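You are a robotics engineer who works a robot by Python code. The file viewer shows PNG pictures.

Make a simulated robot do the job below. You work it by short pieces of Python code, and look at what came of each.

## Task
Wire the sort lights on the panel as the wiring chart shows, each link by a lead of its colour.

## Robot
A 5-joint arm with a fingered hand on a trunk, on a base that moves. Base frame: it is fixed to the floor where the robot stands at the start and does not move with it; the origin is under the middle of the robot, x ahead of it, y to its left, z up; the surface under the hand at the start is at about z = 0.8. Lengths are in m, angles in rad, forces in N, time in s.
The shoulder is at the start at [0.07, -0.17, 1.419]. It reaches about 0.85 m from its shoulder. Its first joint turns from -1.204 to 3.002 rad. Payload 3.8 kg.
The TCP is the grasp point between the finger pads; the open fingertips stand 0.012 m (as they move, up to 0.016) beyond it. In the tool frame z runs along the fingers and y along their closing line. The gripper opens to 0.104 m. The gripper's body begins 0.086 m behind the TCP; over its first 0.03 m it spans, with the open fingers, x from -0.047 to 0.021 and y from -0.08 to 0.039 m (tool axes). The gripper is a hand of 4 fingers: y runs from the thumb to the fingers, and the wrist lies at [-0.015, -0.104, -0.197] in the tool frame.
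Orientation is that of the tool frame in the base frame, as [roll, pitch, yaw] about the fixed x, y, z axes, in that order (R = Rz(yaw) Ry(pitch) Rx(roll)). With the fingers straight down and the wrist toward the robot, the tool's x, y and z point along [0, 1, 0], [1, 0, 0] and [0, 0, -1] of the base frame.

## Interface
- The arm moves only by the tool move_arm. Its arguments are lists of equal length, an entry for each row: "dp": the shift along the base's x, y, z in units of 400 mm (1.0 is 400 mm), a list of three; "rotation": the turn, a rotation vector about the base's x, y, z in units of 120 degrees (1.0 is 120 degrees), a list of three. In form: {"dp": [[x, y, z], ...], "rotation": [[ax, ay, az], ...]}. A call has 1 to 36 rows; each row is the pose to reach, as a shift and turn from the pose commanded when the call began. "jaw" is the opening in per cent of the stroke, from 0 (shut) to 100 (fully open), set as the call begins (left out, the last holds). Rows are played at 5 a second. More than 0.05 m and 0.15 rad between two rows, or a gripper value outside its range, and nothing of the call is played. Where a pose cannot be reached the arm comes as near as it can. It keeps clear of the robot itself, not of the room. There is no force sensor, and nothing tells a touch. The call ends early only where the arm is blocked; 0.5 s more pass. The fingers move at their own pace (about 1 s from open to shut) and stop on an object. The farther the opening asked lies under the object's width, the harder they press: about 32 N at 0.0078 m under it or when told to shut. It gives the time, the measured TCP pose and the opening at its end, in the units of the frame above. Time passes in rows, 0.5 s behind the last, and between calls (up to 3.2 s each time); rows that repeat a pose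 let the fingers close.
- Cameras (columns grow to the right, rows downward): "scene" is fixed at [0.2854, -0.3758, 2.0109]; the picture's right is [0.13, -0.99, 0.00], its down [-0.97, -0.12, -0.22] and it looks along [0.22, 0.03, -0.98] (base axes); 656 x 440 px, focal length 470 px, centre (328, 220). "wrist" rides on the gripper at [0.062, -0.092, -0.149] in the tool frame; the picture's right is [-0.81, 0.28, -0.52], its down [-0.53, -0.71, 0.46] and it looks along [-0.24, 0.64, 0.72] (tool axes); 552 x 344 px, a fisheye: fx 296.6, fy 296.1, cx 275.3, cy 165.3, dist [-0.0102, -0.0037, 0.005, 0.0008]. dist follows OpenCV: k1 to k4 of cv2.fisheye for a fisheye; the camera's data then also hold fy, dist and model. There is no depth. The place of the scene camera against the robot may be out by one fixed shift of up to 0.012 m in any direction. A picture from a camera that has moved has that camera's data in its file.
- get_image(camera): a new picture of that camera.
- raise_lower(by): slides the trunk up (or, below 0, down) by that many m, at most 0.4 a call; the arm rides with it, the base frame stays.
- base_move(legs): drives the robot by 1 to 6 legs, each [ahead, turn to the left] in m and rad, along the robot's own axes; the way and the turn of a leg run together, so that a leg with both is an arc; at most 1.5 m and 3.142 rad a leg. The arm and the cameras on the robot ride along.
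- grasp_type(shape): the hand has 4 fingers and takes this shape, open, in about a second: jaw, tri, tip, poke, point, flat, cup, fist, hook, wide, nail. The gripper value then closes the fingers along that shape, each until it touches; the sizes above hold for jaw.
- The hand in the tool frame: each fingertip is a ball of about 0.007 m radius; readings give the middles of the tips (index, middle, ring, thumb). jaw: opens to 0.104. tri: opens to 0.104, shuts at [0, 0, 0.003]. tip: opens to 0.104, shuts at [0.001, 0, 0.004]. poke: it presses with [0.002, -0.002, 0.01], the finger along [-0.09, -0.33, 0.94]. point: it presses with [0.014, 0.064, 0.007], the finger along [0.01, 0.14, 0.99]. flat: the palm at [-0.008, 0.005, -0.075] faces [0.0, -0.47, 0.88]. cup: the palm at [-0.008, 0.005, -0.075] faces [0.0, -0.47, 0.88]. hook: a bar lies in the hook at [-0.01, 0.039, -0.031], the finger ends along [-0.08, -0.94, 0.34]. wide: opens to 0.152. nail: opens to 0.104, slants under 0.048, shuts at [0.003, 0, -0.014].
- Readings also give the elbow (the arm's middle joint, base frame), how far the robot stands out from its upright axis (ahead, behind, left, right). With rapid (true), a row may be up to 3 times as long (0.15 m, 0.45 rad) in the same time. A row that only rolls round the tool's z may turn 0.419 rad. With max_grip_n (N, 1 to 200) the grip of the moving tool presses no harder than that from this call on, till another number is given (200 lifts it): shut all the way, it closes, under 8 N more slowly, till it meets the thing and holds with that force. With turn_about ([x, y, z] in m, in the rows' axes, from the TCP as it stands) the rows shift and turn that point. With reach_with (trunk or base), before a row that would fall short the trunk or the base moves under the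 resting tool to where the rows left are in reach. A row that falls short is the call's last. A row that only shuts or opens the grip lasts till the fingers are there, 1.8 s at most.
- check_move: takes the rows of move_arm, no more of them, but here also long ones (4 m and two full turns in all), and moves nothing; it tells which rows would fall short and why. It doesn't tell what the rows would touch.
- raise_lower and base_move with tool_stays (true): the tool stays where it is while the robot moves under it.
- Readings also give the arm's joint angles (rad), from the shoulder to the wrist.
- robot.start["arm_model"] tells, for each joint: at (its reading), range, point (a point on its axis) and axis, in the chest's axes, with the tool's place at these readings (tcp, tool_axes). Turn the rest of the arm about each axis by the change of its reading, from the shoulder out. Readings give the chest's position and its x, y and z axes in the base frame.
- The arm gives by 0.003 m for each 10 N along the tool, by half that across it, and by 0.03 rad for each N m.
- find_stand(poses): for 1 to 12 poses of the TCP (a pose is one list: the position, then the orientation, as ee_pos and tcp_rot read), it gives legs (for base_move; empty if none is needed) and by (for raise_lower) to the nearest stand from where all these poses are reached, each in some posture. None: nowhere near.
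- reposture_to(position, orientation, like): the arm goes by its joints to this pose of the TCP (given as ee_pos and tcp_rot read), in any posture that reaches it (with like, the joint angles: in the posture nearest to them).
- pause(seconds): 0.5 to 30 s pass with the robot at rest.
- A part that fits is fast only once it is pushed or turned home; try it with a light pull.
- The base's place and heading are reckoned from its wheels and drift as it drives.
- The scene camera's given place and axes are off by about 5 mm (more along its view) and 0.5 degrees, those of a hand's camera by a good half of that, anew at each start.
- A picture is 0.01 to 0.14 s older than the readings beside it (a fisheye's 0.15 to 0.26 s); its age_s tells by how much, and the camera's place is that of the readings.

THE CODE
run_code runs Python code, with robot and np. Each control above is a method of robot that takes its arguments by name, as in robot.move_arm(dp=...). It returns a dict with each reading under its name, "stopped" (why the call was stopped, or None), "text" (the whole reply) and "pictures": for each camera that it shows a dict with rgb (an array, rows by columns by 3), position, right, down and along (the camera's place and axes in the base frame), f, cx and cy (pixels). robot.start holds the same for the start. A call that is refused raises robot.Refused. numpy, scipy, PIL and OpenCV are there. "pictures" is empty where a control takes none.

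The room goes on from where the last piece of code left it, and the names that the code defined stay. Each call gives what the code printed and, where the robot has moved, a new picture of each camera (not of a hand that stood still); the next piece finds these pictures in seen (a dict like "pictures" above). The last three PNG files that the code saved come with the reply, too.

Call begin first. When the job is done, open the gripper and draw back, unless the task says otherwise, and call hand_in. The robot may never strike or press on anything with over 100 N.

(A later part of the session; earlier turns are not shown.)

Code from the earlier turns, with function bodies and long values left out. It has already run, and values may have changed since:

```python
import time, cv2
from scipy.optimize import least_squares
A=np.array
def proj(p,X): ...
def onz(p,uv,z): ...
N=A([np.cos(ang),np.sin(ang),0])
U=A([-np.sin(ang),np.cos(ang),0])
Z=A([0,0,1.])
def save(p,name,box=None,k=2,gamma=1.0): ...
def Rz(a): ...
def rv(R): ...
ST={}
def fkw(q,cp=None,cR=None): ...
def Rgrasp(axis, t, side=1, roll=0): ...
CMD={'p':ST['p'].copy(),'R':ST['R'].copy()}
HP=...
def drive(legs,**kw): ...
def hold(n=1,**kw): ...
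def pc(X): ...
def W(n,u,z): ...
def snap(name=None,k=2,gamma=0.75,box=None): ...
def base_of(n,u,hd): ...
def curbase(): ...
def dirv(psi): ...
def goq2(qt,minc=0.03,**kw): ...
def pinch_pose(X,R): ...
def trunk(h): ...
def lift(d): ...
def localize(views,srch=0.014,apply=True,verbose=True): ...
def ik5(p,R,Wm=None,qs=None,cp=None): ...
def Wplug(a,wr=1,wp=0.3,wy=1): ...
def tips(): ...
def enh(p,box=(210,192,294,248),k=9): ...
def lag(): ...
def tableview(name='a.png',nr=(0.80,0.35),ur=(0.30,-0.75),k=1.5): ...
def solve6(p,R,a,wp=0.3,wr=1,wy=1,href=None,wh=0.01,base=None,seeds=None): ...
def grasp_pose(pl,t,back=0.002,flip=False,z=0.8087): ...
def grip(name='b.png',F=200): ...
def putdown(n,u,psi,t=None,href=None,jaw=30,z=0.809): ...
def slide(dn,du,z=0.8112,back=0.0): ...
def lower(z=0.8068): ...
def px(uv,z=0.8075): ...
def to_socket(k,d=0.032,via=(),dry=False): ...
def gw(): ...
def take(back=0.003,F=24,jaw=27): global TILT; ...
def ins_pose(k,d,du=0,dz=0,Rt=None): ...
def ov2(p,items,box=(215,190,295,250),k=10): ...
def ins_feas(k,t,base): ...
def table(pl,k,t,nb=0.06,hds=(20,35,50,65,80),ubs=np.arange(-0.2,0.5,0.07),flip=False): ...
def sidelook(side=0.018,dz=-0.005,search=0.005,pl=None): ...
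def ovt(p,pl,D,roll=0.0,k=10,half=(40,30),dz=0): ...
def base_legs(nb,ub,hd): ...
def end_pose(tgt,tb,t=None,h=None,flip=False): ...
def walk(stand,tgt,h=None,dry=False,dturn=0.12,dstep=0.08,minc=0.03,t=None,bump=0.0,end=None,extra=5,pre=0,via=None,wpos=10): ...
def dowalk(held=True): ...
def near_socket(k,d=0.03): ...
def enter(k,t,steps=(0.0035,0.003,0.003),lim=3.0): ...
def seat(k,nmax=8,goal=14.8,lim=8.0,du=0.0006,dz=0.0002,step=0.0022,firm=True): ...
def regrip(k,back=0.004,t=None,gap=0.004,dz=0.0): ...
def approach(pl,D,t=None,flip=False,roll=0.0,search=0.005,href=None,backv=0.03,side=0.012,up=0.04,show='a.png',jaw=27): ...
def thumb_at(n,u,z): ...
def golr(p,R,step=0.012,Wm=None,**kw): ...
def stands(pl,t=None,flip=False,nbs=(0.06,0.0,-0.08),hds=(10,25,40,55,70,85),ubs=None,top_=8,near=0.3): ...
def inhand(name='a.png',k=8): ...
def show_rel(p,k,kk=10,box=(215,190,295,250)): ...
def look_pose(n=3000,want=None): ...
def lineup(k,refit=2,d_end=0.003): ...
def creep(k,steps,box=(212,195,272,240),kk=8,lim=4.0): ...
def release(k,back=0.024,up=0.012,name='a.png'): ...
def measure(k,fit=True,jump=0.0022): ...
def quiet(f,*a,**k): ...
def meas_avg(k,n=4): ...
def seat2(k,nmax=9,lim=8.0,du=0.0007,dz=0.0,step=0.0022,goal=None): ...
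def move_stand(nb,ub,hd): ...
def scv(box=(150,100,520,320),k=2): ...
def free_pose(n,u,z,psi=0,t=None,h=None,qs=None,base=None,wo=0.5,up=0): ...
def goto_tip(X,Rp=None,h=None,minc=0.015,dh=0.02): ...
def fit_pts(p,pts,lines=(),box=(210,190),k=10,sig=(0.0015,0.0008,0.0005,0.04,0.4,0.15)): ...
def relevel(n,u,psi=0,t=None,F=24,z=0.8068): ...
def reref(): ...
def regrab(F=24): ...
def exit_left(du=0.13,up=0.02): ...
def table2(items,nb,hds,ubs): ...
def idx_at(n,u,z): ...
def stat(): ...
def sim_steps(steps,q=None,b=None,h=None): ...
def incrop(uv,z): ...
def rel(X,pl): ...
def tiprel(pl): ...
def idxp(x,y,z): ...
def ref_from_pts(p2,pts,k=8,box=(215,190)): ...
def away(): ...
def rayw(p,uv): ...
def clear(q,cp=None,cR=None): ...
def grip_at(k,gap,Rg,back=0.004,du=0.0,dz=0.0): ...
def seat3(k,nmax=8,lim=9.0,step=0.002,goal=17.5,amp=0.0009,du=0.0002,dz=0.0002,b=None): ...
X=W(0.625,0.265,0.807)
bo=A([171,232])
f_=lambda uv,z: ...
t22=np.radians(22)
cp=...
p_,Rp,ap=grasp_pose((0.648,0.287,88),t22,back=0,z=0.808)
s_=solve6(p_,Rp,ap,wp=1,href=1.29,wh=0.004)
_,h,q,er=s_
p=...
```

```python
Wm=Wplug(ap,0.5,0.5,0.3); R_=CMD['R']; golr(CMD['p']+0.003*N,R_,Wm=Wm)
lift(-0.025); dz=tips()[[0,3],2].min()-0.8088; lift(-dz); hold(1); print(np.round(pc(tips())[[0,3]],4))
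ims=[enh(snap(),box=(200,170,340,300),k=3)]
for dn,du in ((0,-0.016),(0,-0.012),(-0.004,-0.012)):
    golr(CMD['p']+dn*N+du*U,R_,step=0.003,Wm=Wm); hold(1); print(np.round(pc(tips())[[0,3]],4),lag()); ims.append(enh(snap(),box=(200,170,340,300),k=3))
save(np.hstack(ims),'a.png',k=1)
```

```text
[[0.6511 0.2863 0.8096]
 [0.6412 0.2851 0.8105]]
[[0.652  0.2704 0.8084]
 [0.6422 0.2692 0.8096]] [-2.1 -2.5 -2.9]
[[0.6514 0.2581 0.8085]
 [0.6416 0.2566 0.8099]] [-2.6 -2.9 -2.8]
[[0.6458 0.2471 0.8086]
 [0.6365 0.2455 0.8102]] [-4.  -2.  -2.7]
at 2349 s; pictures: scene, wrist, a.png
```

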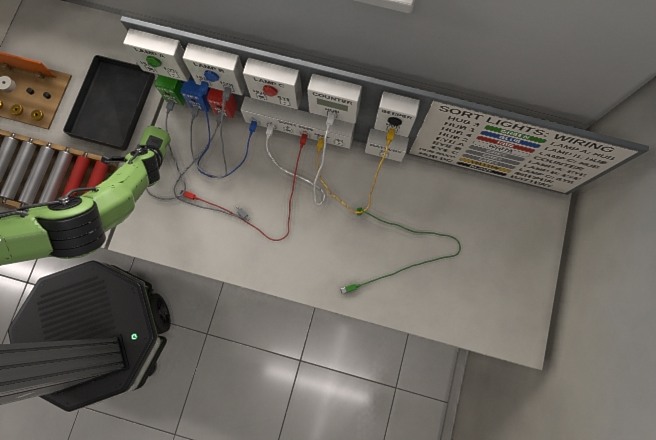

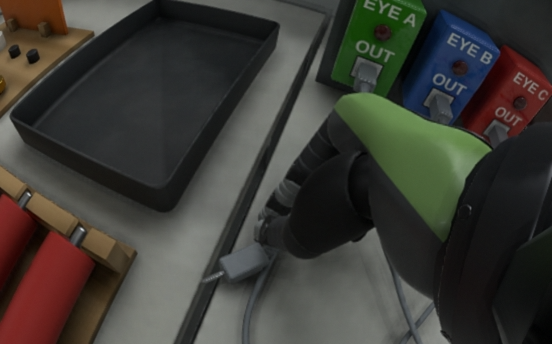

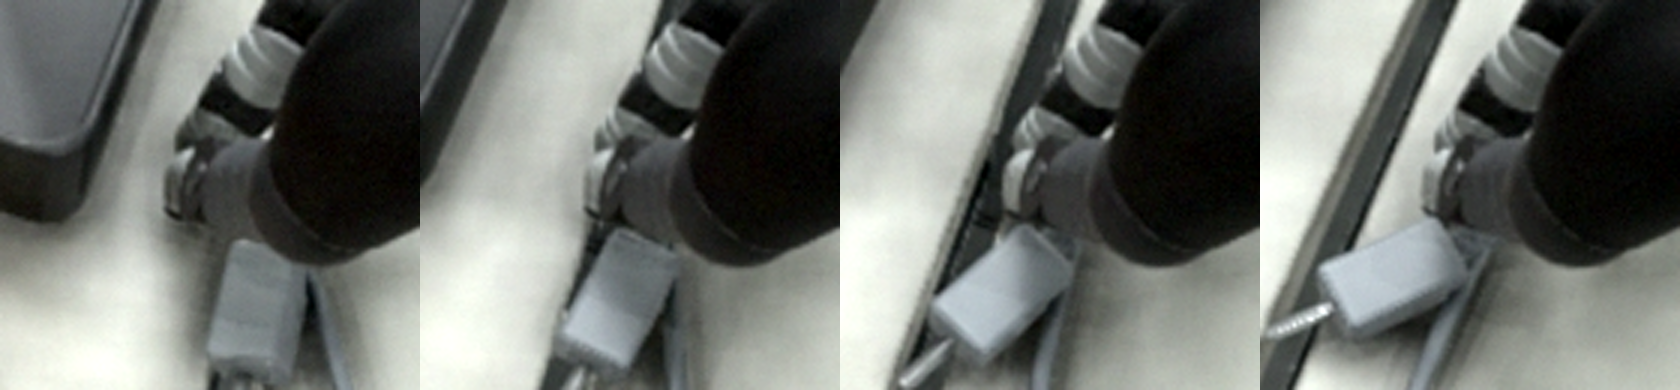

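```python
ims=[]
for dn,du in ((-0.005,-0.010),(-0.006,-0.009),(-0.007,-0.008)):
    golr(CMD['p']+dn*N+du*U,R_,step=0.003,Wm=Wm); hold(1); print(np.round(pc(tips())[[0,3]],4),lag()); ims.append(enh(snap(),box=(180,180,340,330),k=3))
save(np.hstack(ims),'a.png',k=1)
```

```text
[[0.6418 0.2365 0.8087]
 [0.6319 0.2335 0.8101]] [-2.8 -2.6 -2.6]
[[0.6347 0.2294 0.8095]
 [0.6248 0.226  0.811 ]] [-3.8 -0.9 -1.8]
[[0.6291 0.2206 0.809 ]
 [0.6194 0.2168 0.8105]] [-2.2 -1.8 -2.3]
at 2354 s; pictures: scene, wrist, a.png
```

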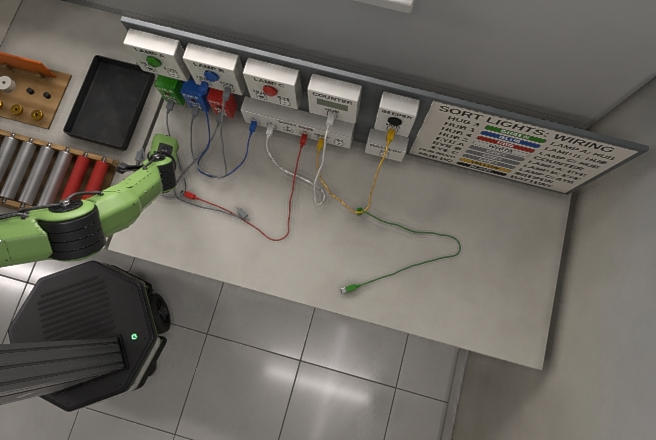

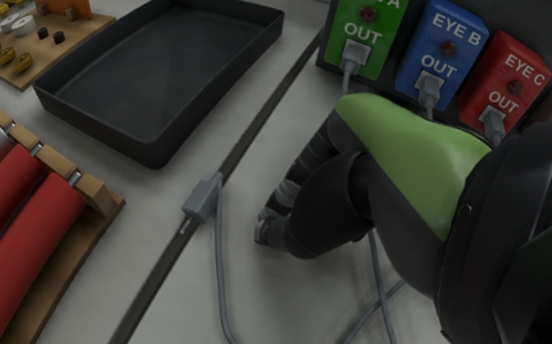

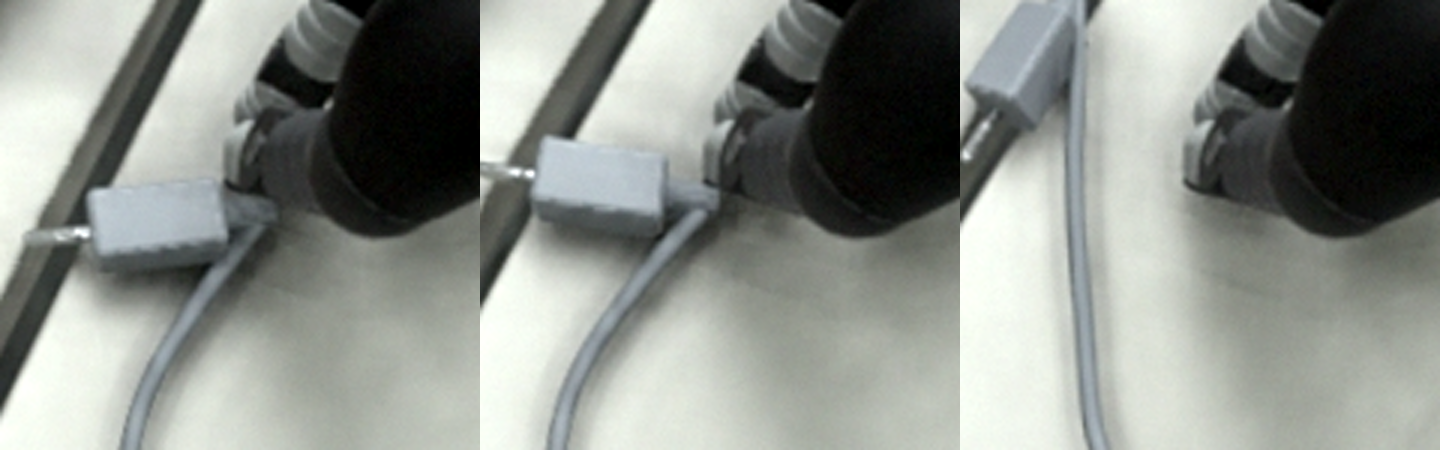

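```python
p=snap(); uvs={'tip':(180,233),'junction':(219,174)}
save(enh(p,box=(160,150,260,250),k=9),'a.png',k=1)
lift(0.04); hold(3,jaw=62); print(np.round(pc(tips())[[0,3]],4)); X=W(0.62,0.266,0.8055); uv=proj(p,X)[0]; print(uv)
for nm,uv in uvs.items(): print(nm,np.round(pc(onz(p,[uv],0.8055))[0],4))
s=tableview('b.png',nr=(0.80,0.35),ur=(0.36,-0.12),k=2.0)
```

```text
[[0.6636 0.2236 0.8455]
 [0.5852 0.2129 0.853 ]]
[199.7199 202.1724]
tip [0.5943 0.2656 0.8055]
junction [0.6462 0.2659 0.8055]
at 2357 s; pictures: scene, wrist, a.png, b.png
```

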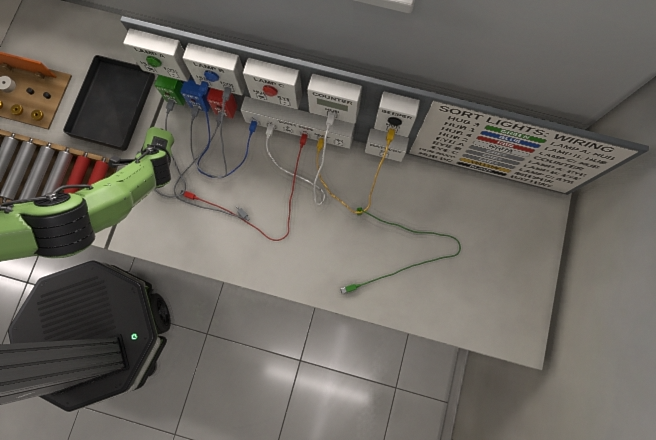

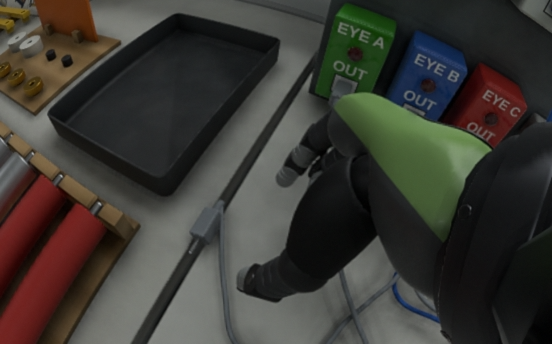

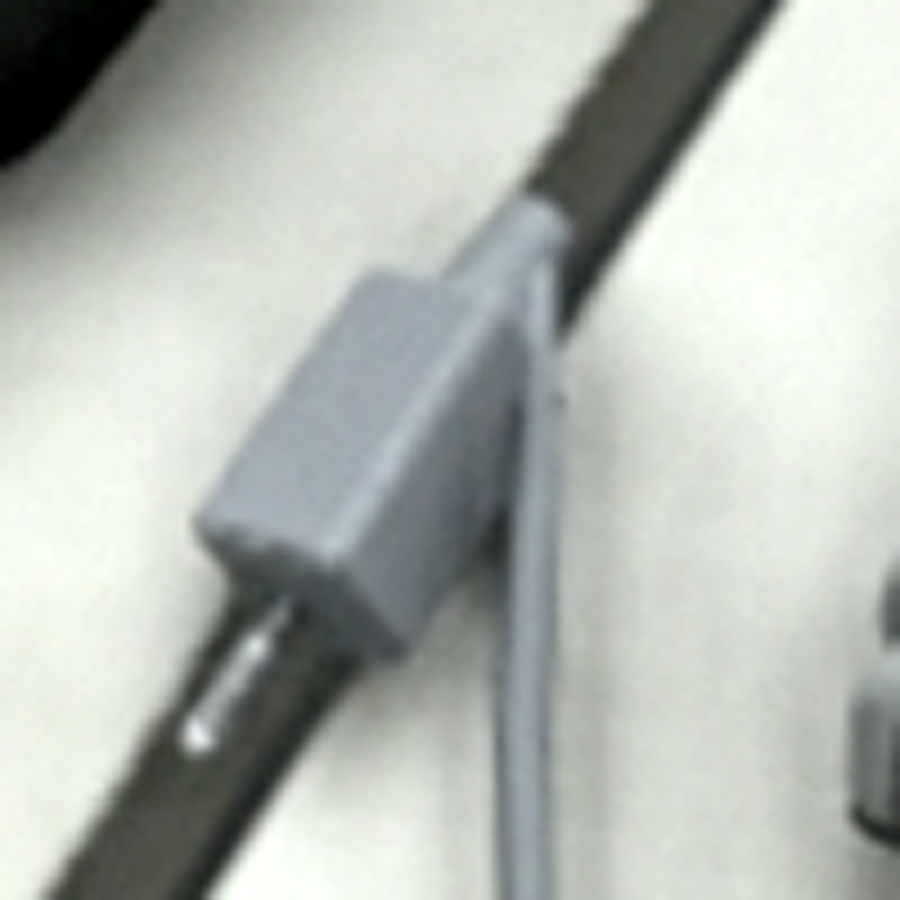

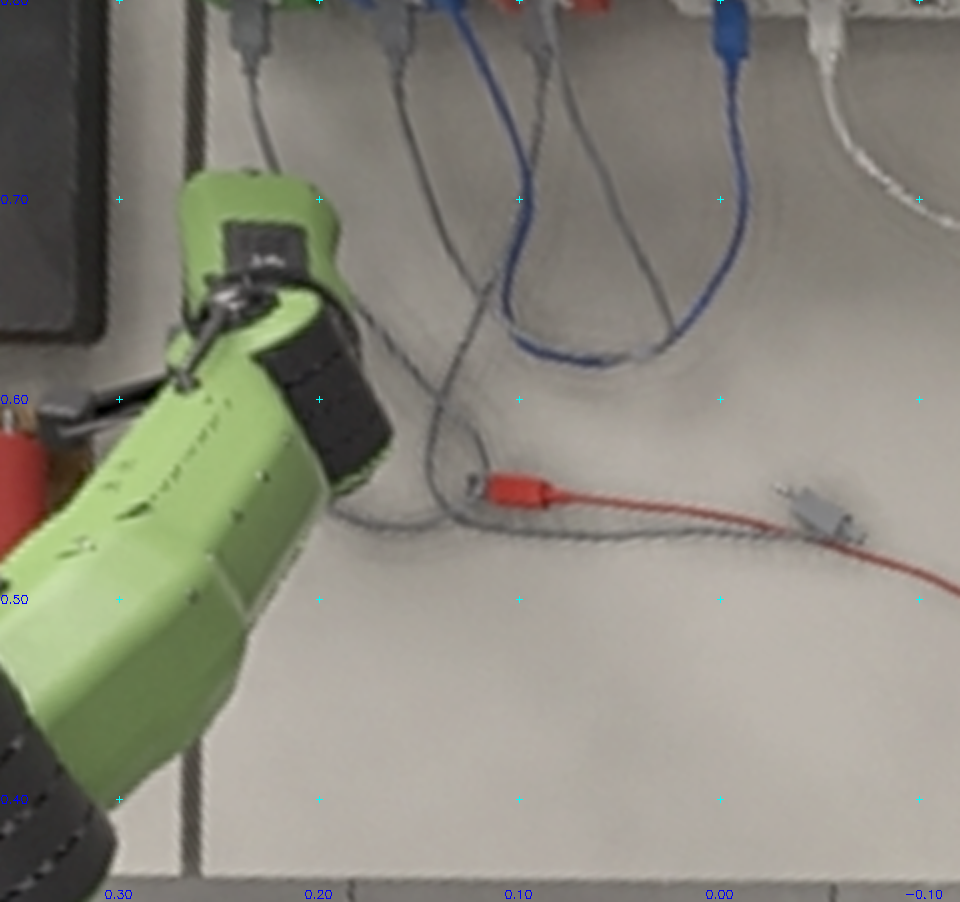

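```python
def fpath(pts,R,ft,Wm,step=0.004,q=None,cp=None,start=None,show=True):
    q=ST['q'] if q is None else q; P=[]; x0=CMD['p']+CMD['R']@ft if start is None else start
    for X in pts:
        n=max(1,int(np.ceil(np.linalg.norm(X-x0)/step)))
        for k in range(1,n+1):
            x=x0+(X-x0)*k/n; B=fkw(q,cp)[1]
            for _ in range(2): q=ik5(x-B@ft,R,Wm,qs=q,cp=cp); B=fkw(q,cp)[1]
            P.append((x-B@ft,B))
        x0=X
        if show:
            f=A(ST['r']['fingertips']); print(np.round(pc(X)[0],3),np.round(q,2),'err',round(np.linalg.norm(fkw(q,cp)[0]-P[-1][0]),4),'deg',np.round(np.degrees(np.stack([N,U,Z])@rv(B@R.T))),'thumb',np.round(pc(P[-1][0]+B@f[3])[0],3),'wrist',np.round(pc(fkw(q,cp)[2][3])[0],2))
    return P
fi=A(ST['r']['fingertips'][0]); print(fi,ST['cp'][2]); Rp=Rgrasp(dirv(np.radians(88)),t22); Wm=np.eye(3)
for h in (1.28,1.33):
    cp=ST['cp'].copy(); cp[2]=h; print(h); fpath([W(n_,0.267,0.8085) for n_ in (0.665,0.6,0.54,0.49)],Rp,fi,Wm,cp=cp,step=0.02)
```

```text
[0.0001 0.0386 0.0042] 1.3253
1.28
[0.665 0.267 0.808] [-0.93  1.42  1.39  0.25  2.17] err 0.0007 deg [5. 9. 6.] thumb [0.587 0.26  0.822] wrist [0.56 0.15 1.  ]
[0.6   0.267 0.808] [-0.98  1.36  1.28  0.62  2.12] err 0.001 deg [15. 15. 15.] thumb [0.526 0.246 0.828] wrist [0.54 0.11 0.99]
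[0.54  0.267 0.808] [-1.03  1.29  1.25  0.82  2.04] err 0.0012 deg [22. 18. 20.] thumb [0.469 0.238 0.83 ] wrist [0.5  0.08 0.97]
[0.49  0.267 0.808] [-1.07  1.23  1.25  0.93  1.97] err 0.0013 deg [26. 20. 23.] thumb [0.421 0.233 0.829] wrist [0.46 0.07 0.95]
1.33
[0.665 0.267 0.808] [-0.69  1.06  1.42 -0.04  1.77] err 0.0003 deg [ 0. -4. -1.] thumb [0.586 0.271 0.805] wrist [0.51 0.19 0.98]
[0.6   0.267 0.808] [-0.96  1.26  1.56 -0.02  2.  ] err 0.0008 deg [-0.  9.  3.] thumb [0.522 0.265 0.822] wrist [0.49 0.18 1.01]
[0.54  0.267 0.808] [-1.06  1.26  1.46  0.35  2.01] err 0.0009 deg [ 9. 16. 11.] thumb [0.465 0.252 0.831] wrist [0.47 0.13 1.  ]
[0.49  0.267 0.808] [-1.1   1.2   1.42  0.52  1.94] err 0.001 deg [15. 18. 15.] thumb [0.417 0.245 0.832] wrist [0.44 0.11 0.99]
at 2357 s; pictures: none, as the robot has not moved
```

```python
for hd in (12,22):
    b=base_of(0.057,0.517,np.radians(hd)); print('hd',hd)
    for n_ in (0.665,0.6,0.54,0.48):
        p_=W(n_,0.267,0.8085)-Rp@fi; s_=solve6(p_,Rp,dirv(np.radians(88)),base=b,wp=1,href=1.25,wh=0.004,seeds=[A([-0.8,1.3,1.5,0,2.0])])
        print(n_,'-' if s_ is None else (round(s_[1],3),np.round(s_[2],2).tolist(),np.round(s_[3]).tolist()))
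```

```text
hd 12
0.665 (np.float64(1.112), [-0.77, 2.04, 1.87, -0.13, 2.48], [0.0, 0.0, -0.0])
0.6 (np.float64(1.166), [-0.81, 1.81, 2.0, -0.28, 2.24], [0.0, 0.0, -0.0])
0.54 (np.float64(1.211), [-0.85, 1.55, 2.08, -0.36, 1.98], [-0.0, -0.0, 0.0])
0.48 (np.float64(1.257), [-0.89, 1.27, 2.09, -0.36, 1.7], [0.0, 0.0, 0.0])
hd 22
0.665 (np.float64(1.201), [-0.83, 1.66, 1.76, -0.16, 2.22], [0.0, 0.0, -0.0])
0.6 (np.float64(1.252), [-0.84, 1.41, 1.84, -0.24, 1.97], [0.0, 0.0, 0.0])
0.54 (np.float64(1.301), [-0.85, 1.15, 1.84, -0.24, 1.71], [0.0, 0.0, 0.0])
0.48 (np.float64(1.35), [-0.86, 0.91, 1.78, -0.17, 1.47], [0.0, -0.0, 0.0])
at 2357 s; pictures: none, as the robot has not moved
```

```python
lift(0.10); 
ok=walk((0.057,0.517,22),(0.62,0.267,0.90,88),t=t22,extra=2,dry=True,h=1.36)
if ok: dowalk(held=False)
stat()
for h in (1.25,1.29):
    cp=ST['cp'].copy(); cp[2]=h; print(h); fpath([W(n_,0.267,0.8085) for n_ in (0.665,0.6,0.54,0.49)],Rp,fi,Wm,cp=cp,step=0.02)
```

```text
end h 1.298 [-0.83  1.64  1.77 -0.17  2.2 ] [-0.  0. -0.]
[0.0, -0.11] h 1.38 [-0.81, 1.37, 1.4, 0.29, 2.1] [0.62, 0.23, 0.94] psi 92 up -18 c 0.058
[0.0, -0.11] h 1.33 [-0.75, 1.44, 1.56, 0.18, 2.17] [0.62, 0.24, 0.93] psi 87 up -14 c 0.051
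[0, 0] h 1.31 [-0.78, 1.52, 1.66, 0.03, 2.2] [0.62, 0.25, 0.92] psi 87 up -19 c 0.062
[0, 0] h 1.30 [-0.83, 1.64, 1.77, -0.17, 2.2] [0.62, 0.26, 0.9] psi 88 up -28 c 0.046
walk [[0.0, -0.23]] ok
STOP? None err [-0.0354 -0.0691 -0.0386] [-0.0908  0.0516 -0.024 ] ["out of reach, approached as far as the arm can: row 1 (row 1: the arm can't take that pose from this posture; short by 0.011 m and 0.017 rad)"]
walked [0.058 0.516 1.298] 22.0 tool [0.624 0.268 0.907] gw 0.0646
tool [0.624 0.268 0.907] base [0.058 0.516 1.298] 22.0 gw 0.0646
1.25
[0.665 0.267 0.808] [-0.5   0.99  1.71 -0.28  1.54] err 0.0005 deg [  0. -16.  -6.] thumb [0.589 0.278 0.788] wrist [0.47 0.2  0.94]
[0.6   0.267 0.808] [-0.86  1.45  1.85 -0.25  2.01] err 0.0012 deg [-0.  1.  0.] thumb [0.52  0.269 0.811] wrist [0.46 0.18 0.99]
[0.54  0.267 0.808] [-0.97  1.5   2.17 -0.82  2.04] err 0.001 deg [-14.   3.  -8.] thumb [0.462 0.281 0.812] wrist [0.4  0.25 1.01]
[0.49  0.267 0.808] [-1.03  1.47  2.31 -1.02  2.01] err 0.0008 deg [-19.   6.  -9.] thumb [0.412 0.284 0.815] wrist [0.36 0.27 1.02]
1.29
[0.665 0.267 0.808] [-1.13  2.04  1.74 -0.28  2.66] err 0.0448 deg [-9. 12. -7.] thumb [0.588 0.28  0.825] wrist [0.54 0.22 1.07]
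[0.6   0.267 0.808] [-1.13  1.91  1.83 -0.28  2.54] err 0.0218 deg [-6. 15. -5.] thumb [0.524 0.277 0.83 ] wrist [0.5  0.21 1.05]
[0.54  0.267 0.808] [-1.13  1.76  1.91 -0.3   2.34] err 0.0034 deg [-6. 17. -1.] thumb [0.464 0.271 0.832] wrist [0.45 0.2  1.03]
[0.49  0.267 0.808] [-1.03  1.38  2.11 -0.64  1.92] err 0.0007 deg [-11.   9.  -3.] thumb [0.412 0.275 0.821] wrist [0.37 0.23 1.02]
at 2371 s; pictures: scene, wrist
```

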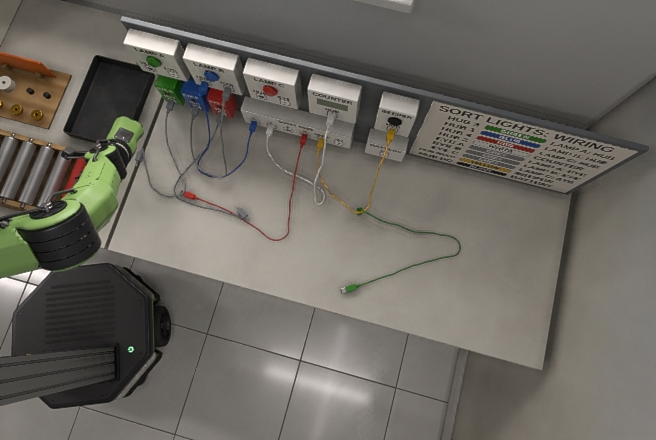

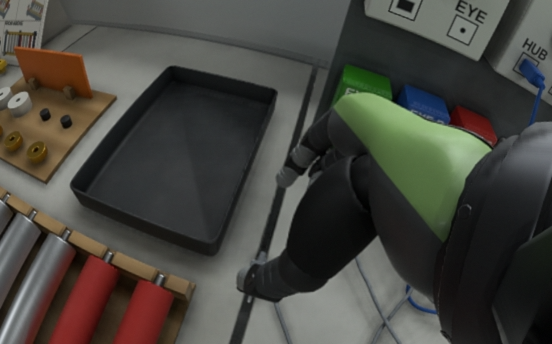

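```python
def tp(): return np.round(pc(tips())[[0,3]],4)
print(tp()); lift(-0.06); hold(1); print(tp()); p=snap(); im=enh(p,box=(200,140,340,310),k=5).copy()
for X_,col in ((W(0.6462,0.266,0.8055),(255,0,255)),(W(*pc(tips())[0,:2],0.8075),(0,255,255))):
    uv=(proj(p,X_)[0]-[200,140]+0.5)*5; cv2.drawMarker(im,(int(uv[0]),int(uv[1])),col,0,14,1)
save(im,'a.png',k=1)
```

```text
[[0.6626 0.2688 0.9029]
 [0.583  0.2706 0.904 ]]
[[0.6615 0.2685 0.8438]
 [0.582  0.2703 0.8447]]
at 2372 s; pictures: scene, wrist, a.png
```

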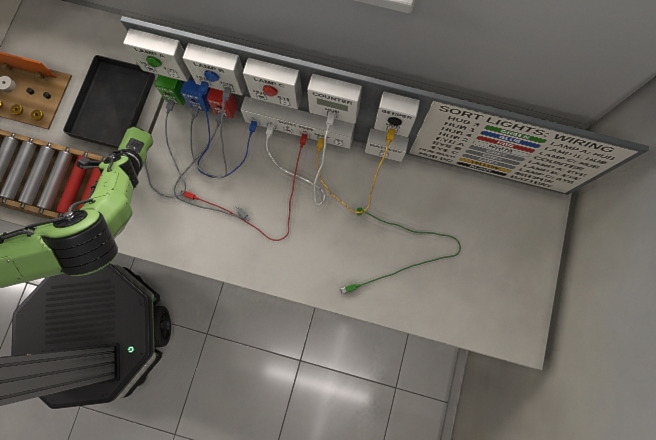

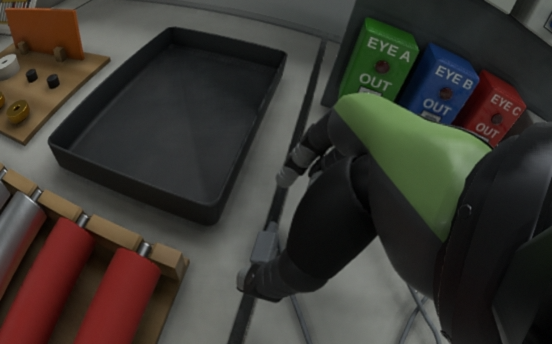

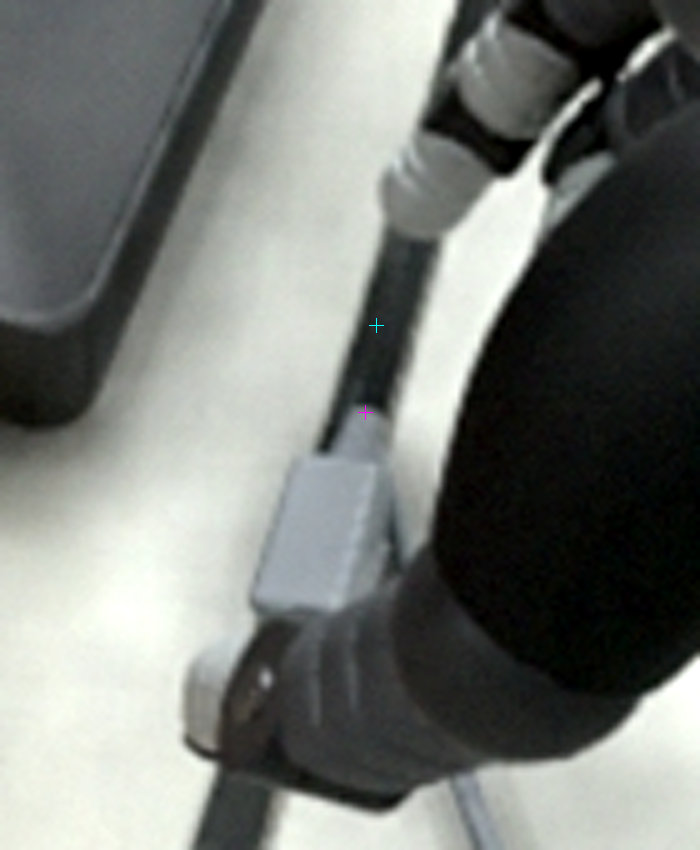

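```python
def base_shift(dn,du,X=None):
    b=A(curbase()); X=tips()[0] if X is None else X; r=X[:2]-b[:2]; d=(dn*N+du*U)[:2]
    def f(x):
        b1=b[:2]+x[0]*np.sinc(x[1]/2/np.pi)*A([np.cos(b[2]+x[1]/2),np.sin(b[2]+x[1]/2)]); return b1+Rz(x[1])[:2,:2]@r-X[:2]-d
    x=least_squares(f,[0.0,0.0]).x; return drive([[float(x[0]),float(x[1])]])
lift(-0.025); lift(0.8086-tips()[0,2]); hold(1); print(tp()); ims=[]
for i in range(3):
    c=pc(tips())[0]; r=base_shift(-0.018,0.2665-c[1]); print(tp().tolist()); ims.append(enh(snap(),box=(215,150,335,310),k=4))
    if r['stopped']: break
save(np.hstack(ims),'a.png',k=1)
```

```text
[[0.6607 0.2682 0.8092]
 [0.5811 0.27   0.8101]]
[[0.642, 0.2663, 0.8087], [0.5624, 0.2673, 0.8096]]
[[0.627, 0.267, 0.8084], [0.5474, 0.2667, 0.8093]]
[[0.6101, 0.2686, 0.8085], [0.5305, 0.267, 0.8092]]
at 2378 s; pictures: scene, wrist, a.png
```

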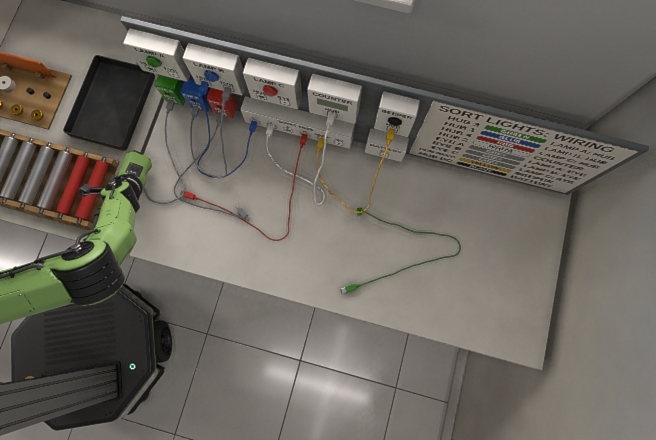

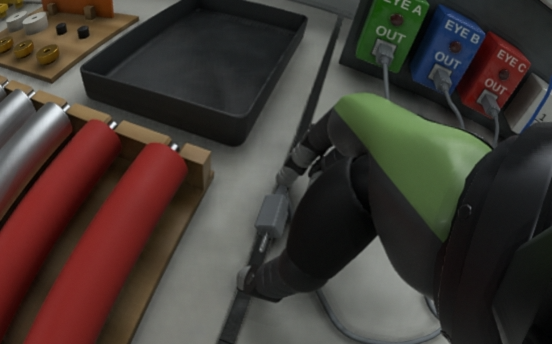

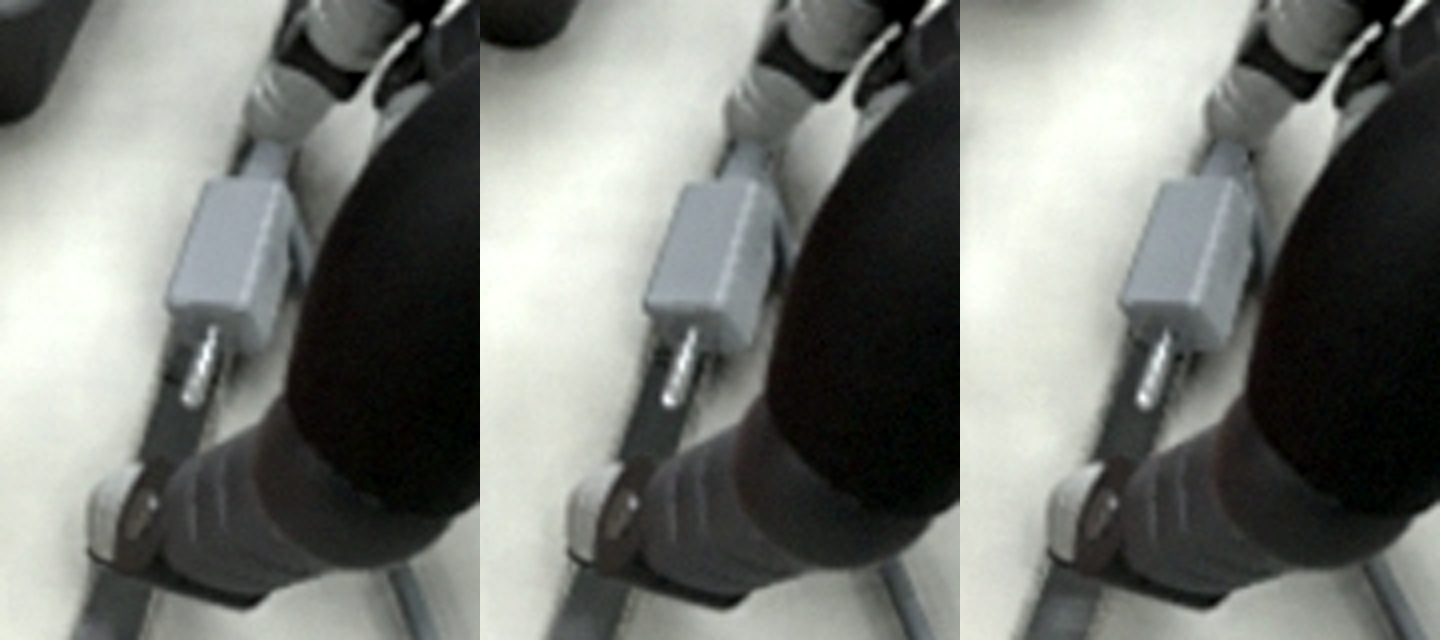

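```python
ims=[]
for i in range(6):
    c=pc(tips())[0]; r=base_shift(-0.021,(0.2665-c[1])*0.8); print(tp().tolist()); 
    if i%2: ims.append(enh(snap(),box=(215,150,335,310),k=4))
    if r['stopped']: break
save(np.hstack(ims),'a.png',k=1); stat(); s=tableview('b.png',nr=(0.80,0.35),ur=(0.36,-0.12),k=2.0)
```

```text
[[0.5878, 0.268, 0.809], [0.5083, 0.2651, 0.8099]]
[[0.5674, 0.2667, 0.8084], [0.4879, 0.2623, 0.8094]]
[[0.5492, 0.2687, 0.8078], [0.4703, 0.2625, 0.8098]]
[[0.5279, 0.2658, 0.8091], [0.4486, 0.2588, 0.8095]]
[[0.5076, 0.2662, 0.8096], [0.4285, 0.2575, 0.8098]]
[[0.487, 0.2677, 0.8075], [0.4081, 0.2571, 0.8078]]
tool [0.449 0.261 0.811] base [-0.149  0.414  1.204] 31.5 gw 0.0646
at 2387 s; pictures: scene, wrist, a.png, b.png
```

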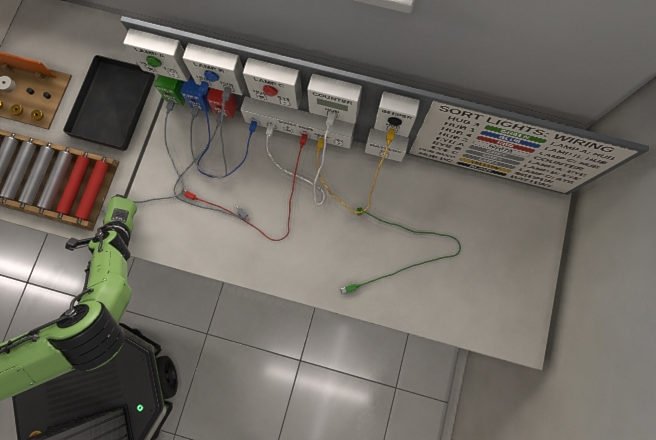

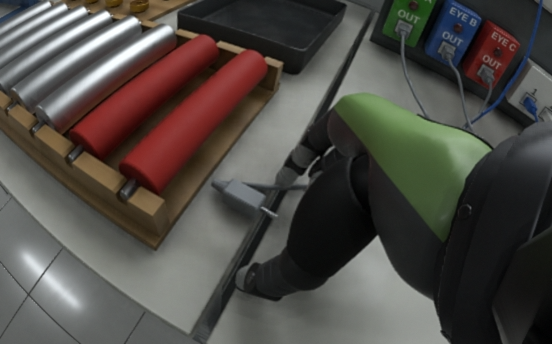

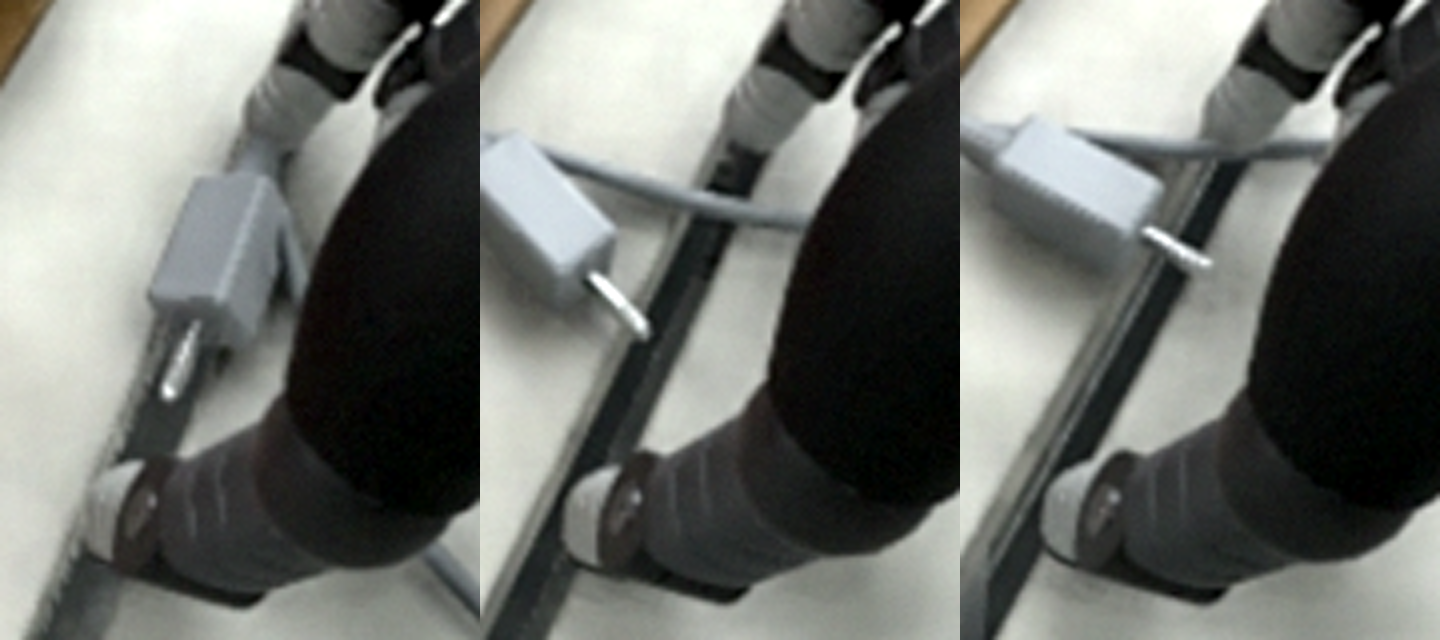

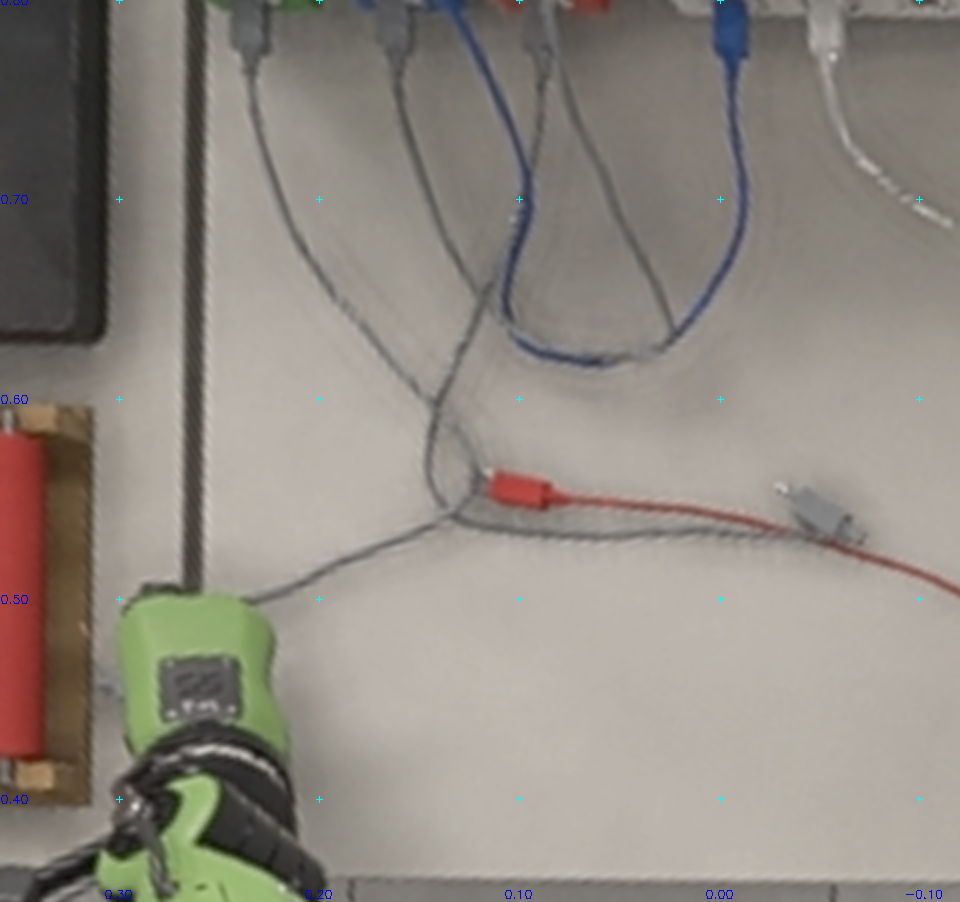

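```python
lift(0.22); stat(); s=tableview(nr=(0.80,0.35),ur=(0.38,-0.72),k=1.4)
L=stands((0.61,-0.40,80),nbs=(0.06,0.0),hds=(10,25,40,55),top_=8)
```

```text
tool [0.448 0.259 1.032] base [-0.15   0.412  1.425] 31.5 gw 0.0641
46 stands
cost 0.67 nb 0.060 ub -0.200 hd 40.0 | h 1.396 q [-0.52, 0.76, 1.04, 0.36, 1.83] s [1.9, -0.1, -1.9] r [0.2, 0.7, 0.7]
cost 0.67 nb 0.060 ub -0.250 hd 40.0 | h 1.393 q [-0.51, 0.73, 1.19, 0.2, 1.79] s [1.8, 0.2, -1.5] r [0.1, 0.7, 0.7]
cost 0.69 nb 0.060 ub -0.150 hd 40.0 | h 1.388 q [-0.53, 0.81, 0.89, 0.52, 1.87] s [2.1, -0.6, -2.4] r [0.3, 0.6, 0.7]
cost 0.71 nb 0.060 ub -0.300 hd 40.0 | h 1.379 q [-0.5, 0.7, 1.36, 0.03, 1.76] s [1.6, 0.5, -1.1] r [0.1, 0.8, 0.6]
cost 0.71 nb 0.000 ub -0.200 hd 40.0 | h 1.331 q [-0.56, 0.95, 1.16, 0.27, 2.02] s [2.7, 0.2, -2.3] r [0.1, 0.8, 0.6]
cost 0.72 nb 0.000 ub -0.250 hd 40.0 | h 1.319 q [-0.56, 0.95, 1.34, 0.09, 2.01] s [2.6, 0.8, -2.0] r [-0.0, 0.8, 0.6]
cost 0.72 nb 0.000 ub -0.150 hd 40.0 | h 1.329 q [-0.56, 0.97, 0.99, 0.44, 2.04] s [2.9, -0.4, -2.7] r [0.2, 0.7, 0.7]
cost 0.75 nb 0.000 ub -0.100 hd 40.0 | h 1.315 q [-0.57, 1.0, 0.82, 0.61, 2.07] s [3.0, -1.2, -2.9] r [0.4, 0.6, 0.7]
at 2390 s; pictures: scene, wrist, a.png
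```

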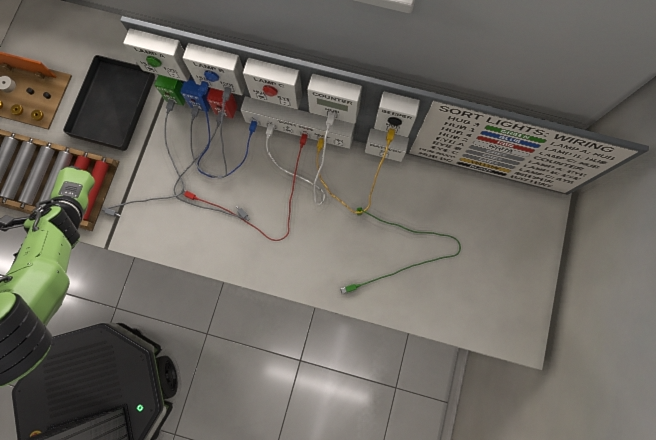

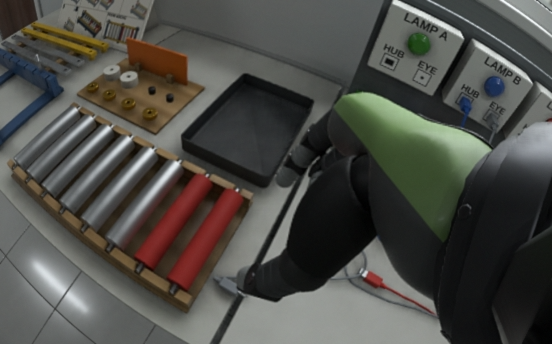

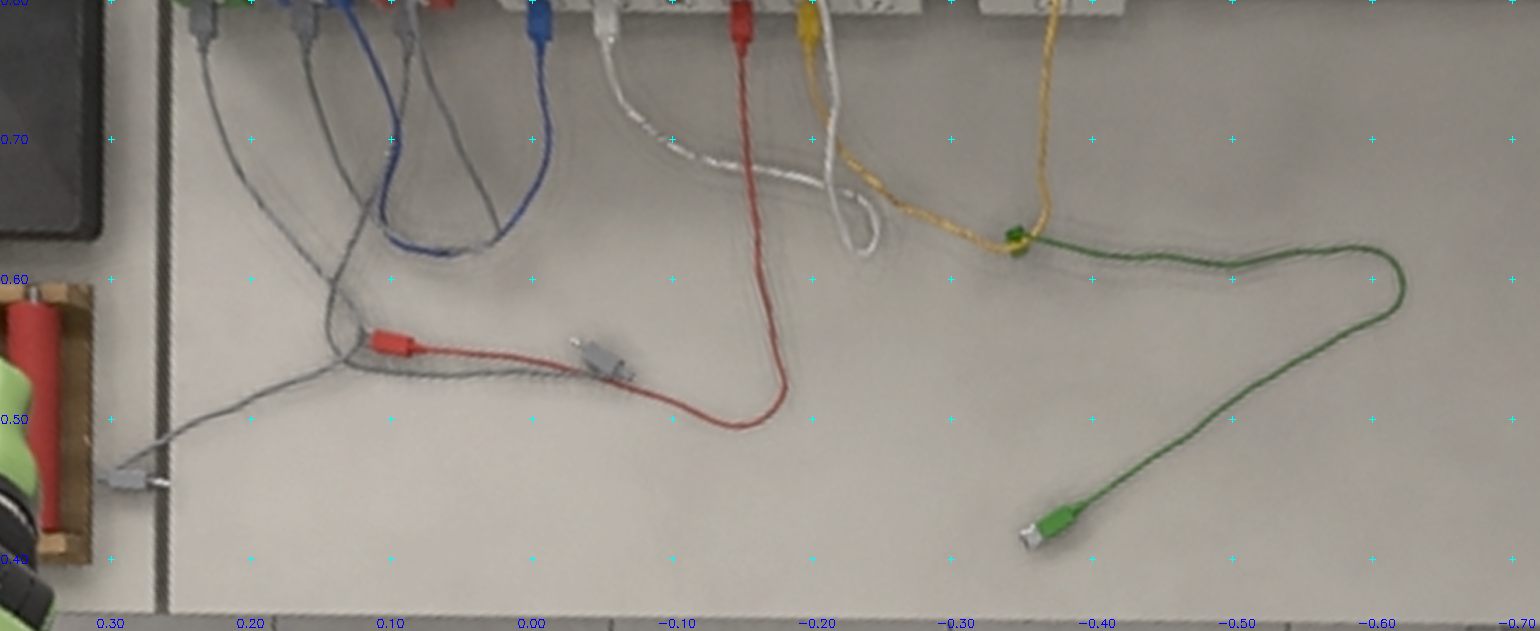

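```python
hold(2,jaw=27)
print(move_stand(0.05,-0.2,40))
```

```text
STOP? None err [ 0.0773 -0.0473 -0.0117] [-0.3096 -0.0171  0.8997] ["out of reach, approached as far as the arm can: row 1 (row 1: the arm can't take that pose from this posture; short by 0.003 m and 0.035 rad)"]
loc ['LCh', 'LCe'] shift mm [1.  9.6 0.5] yaw deg 0.67 rms 0.05 sig [1.6 0.8 0.9 8.8]
loc ['LCh', 'LCe'] shift mm [0.1 0.  0.5] yaw deg 0.13 rms 0.05 sig [1.6 0.8 0.9 8.7]
stand [ 0.047 -0.191  1.47 ] 39.0
True
at 2410 s; pictures: scene, wrist
```

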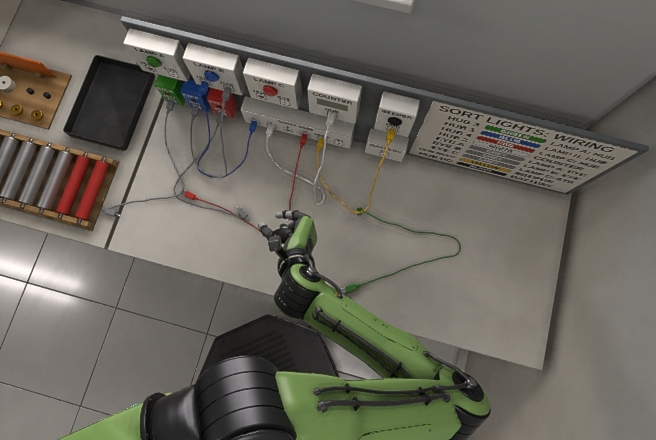

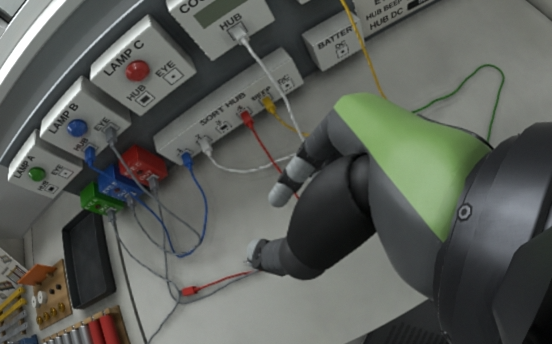

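```python
ac=dirv(np.radians(80)); Rc=Rgrasp(ac,np.radians(36)); pg,_=pinch_pose(W(0.612,-0.395,0.835),Rc); s_=solve6(pg,Rc,ac,wp=1,href=1.38,wh=0.004); _,h,q,er=s_; print(h,np.round(q,2),er)
cp=ST['cp'].copy(); cp[2]=h; Wc=Wplug(ac,0.5,0.5,0.5)
qA=ik5(pg-0.04*ac+0.03*Z,Rc,Wc,qs=q,cp=cp); print(np.round(clear(qA,cp),3))
if goq2(qA,minc=0.04) and trunk(h+0.04):
    hold(1); pa_=snap(); lift(-0.04); hold(1); pb_=snap(); stat(); localize([pa_,pb_],0.01)
    save(np.hstack([enh(pa_,box=(150,160,310,300),k=5),enh(pb_,box=(150,160,310,300),k=5)]),'a.png',k=1)
```

```text
1.3963440444489077 [-0.59  0.87  1.23  0.14  1.86] [0. 0. 0.]
[0.045 0.114 0.236 0.723]
tool [ 0.603 -0.436  0.865] base [ 0.047 -0.192  1.394] 39.0 gw 0.0282
loc ['LCh', 'LCe', 'H3', 'HDC', 'BAT', 'H3', 'HDC', 'BAT'] shift mm [ 0.6  1.  -0.6] yaw deg -0.2 rms 0.1 sig [0.5 0.4 0.5 1.7]
at 2417 s; pictures: scene, wrist, a.png
```

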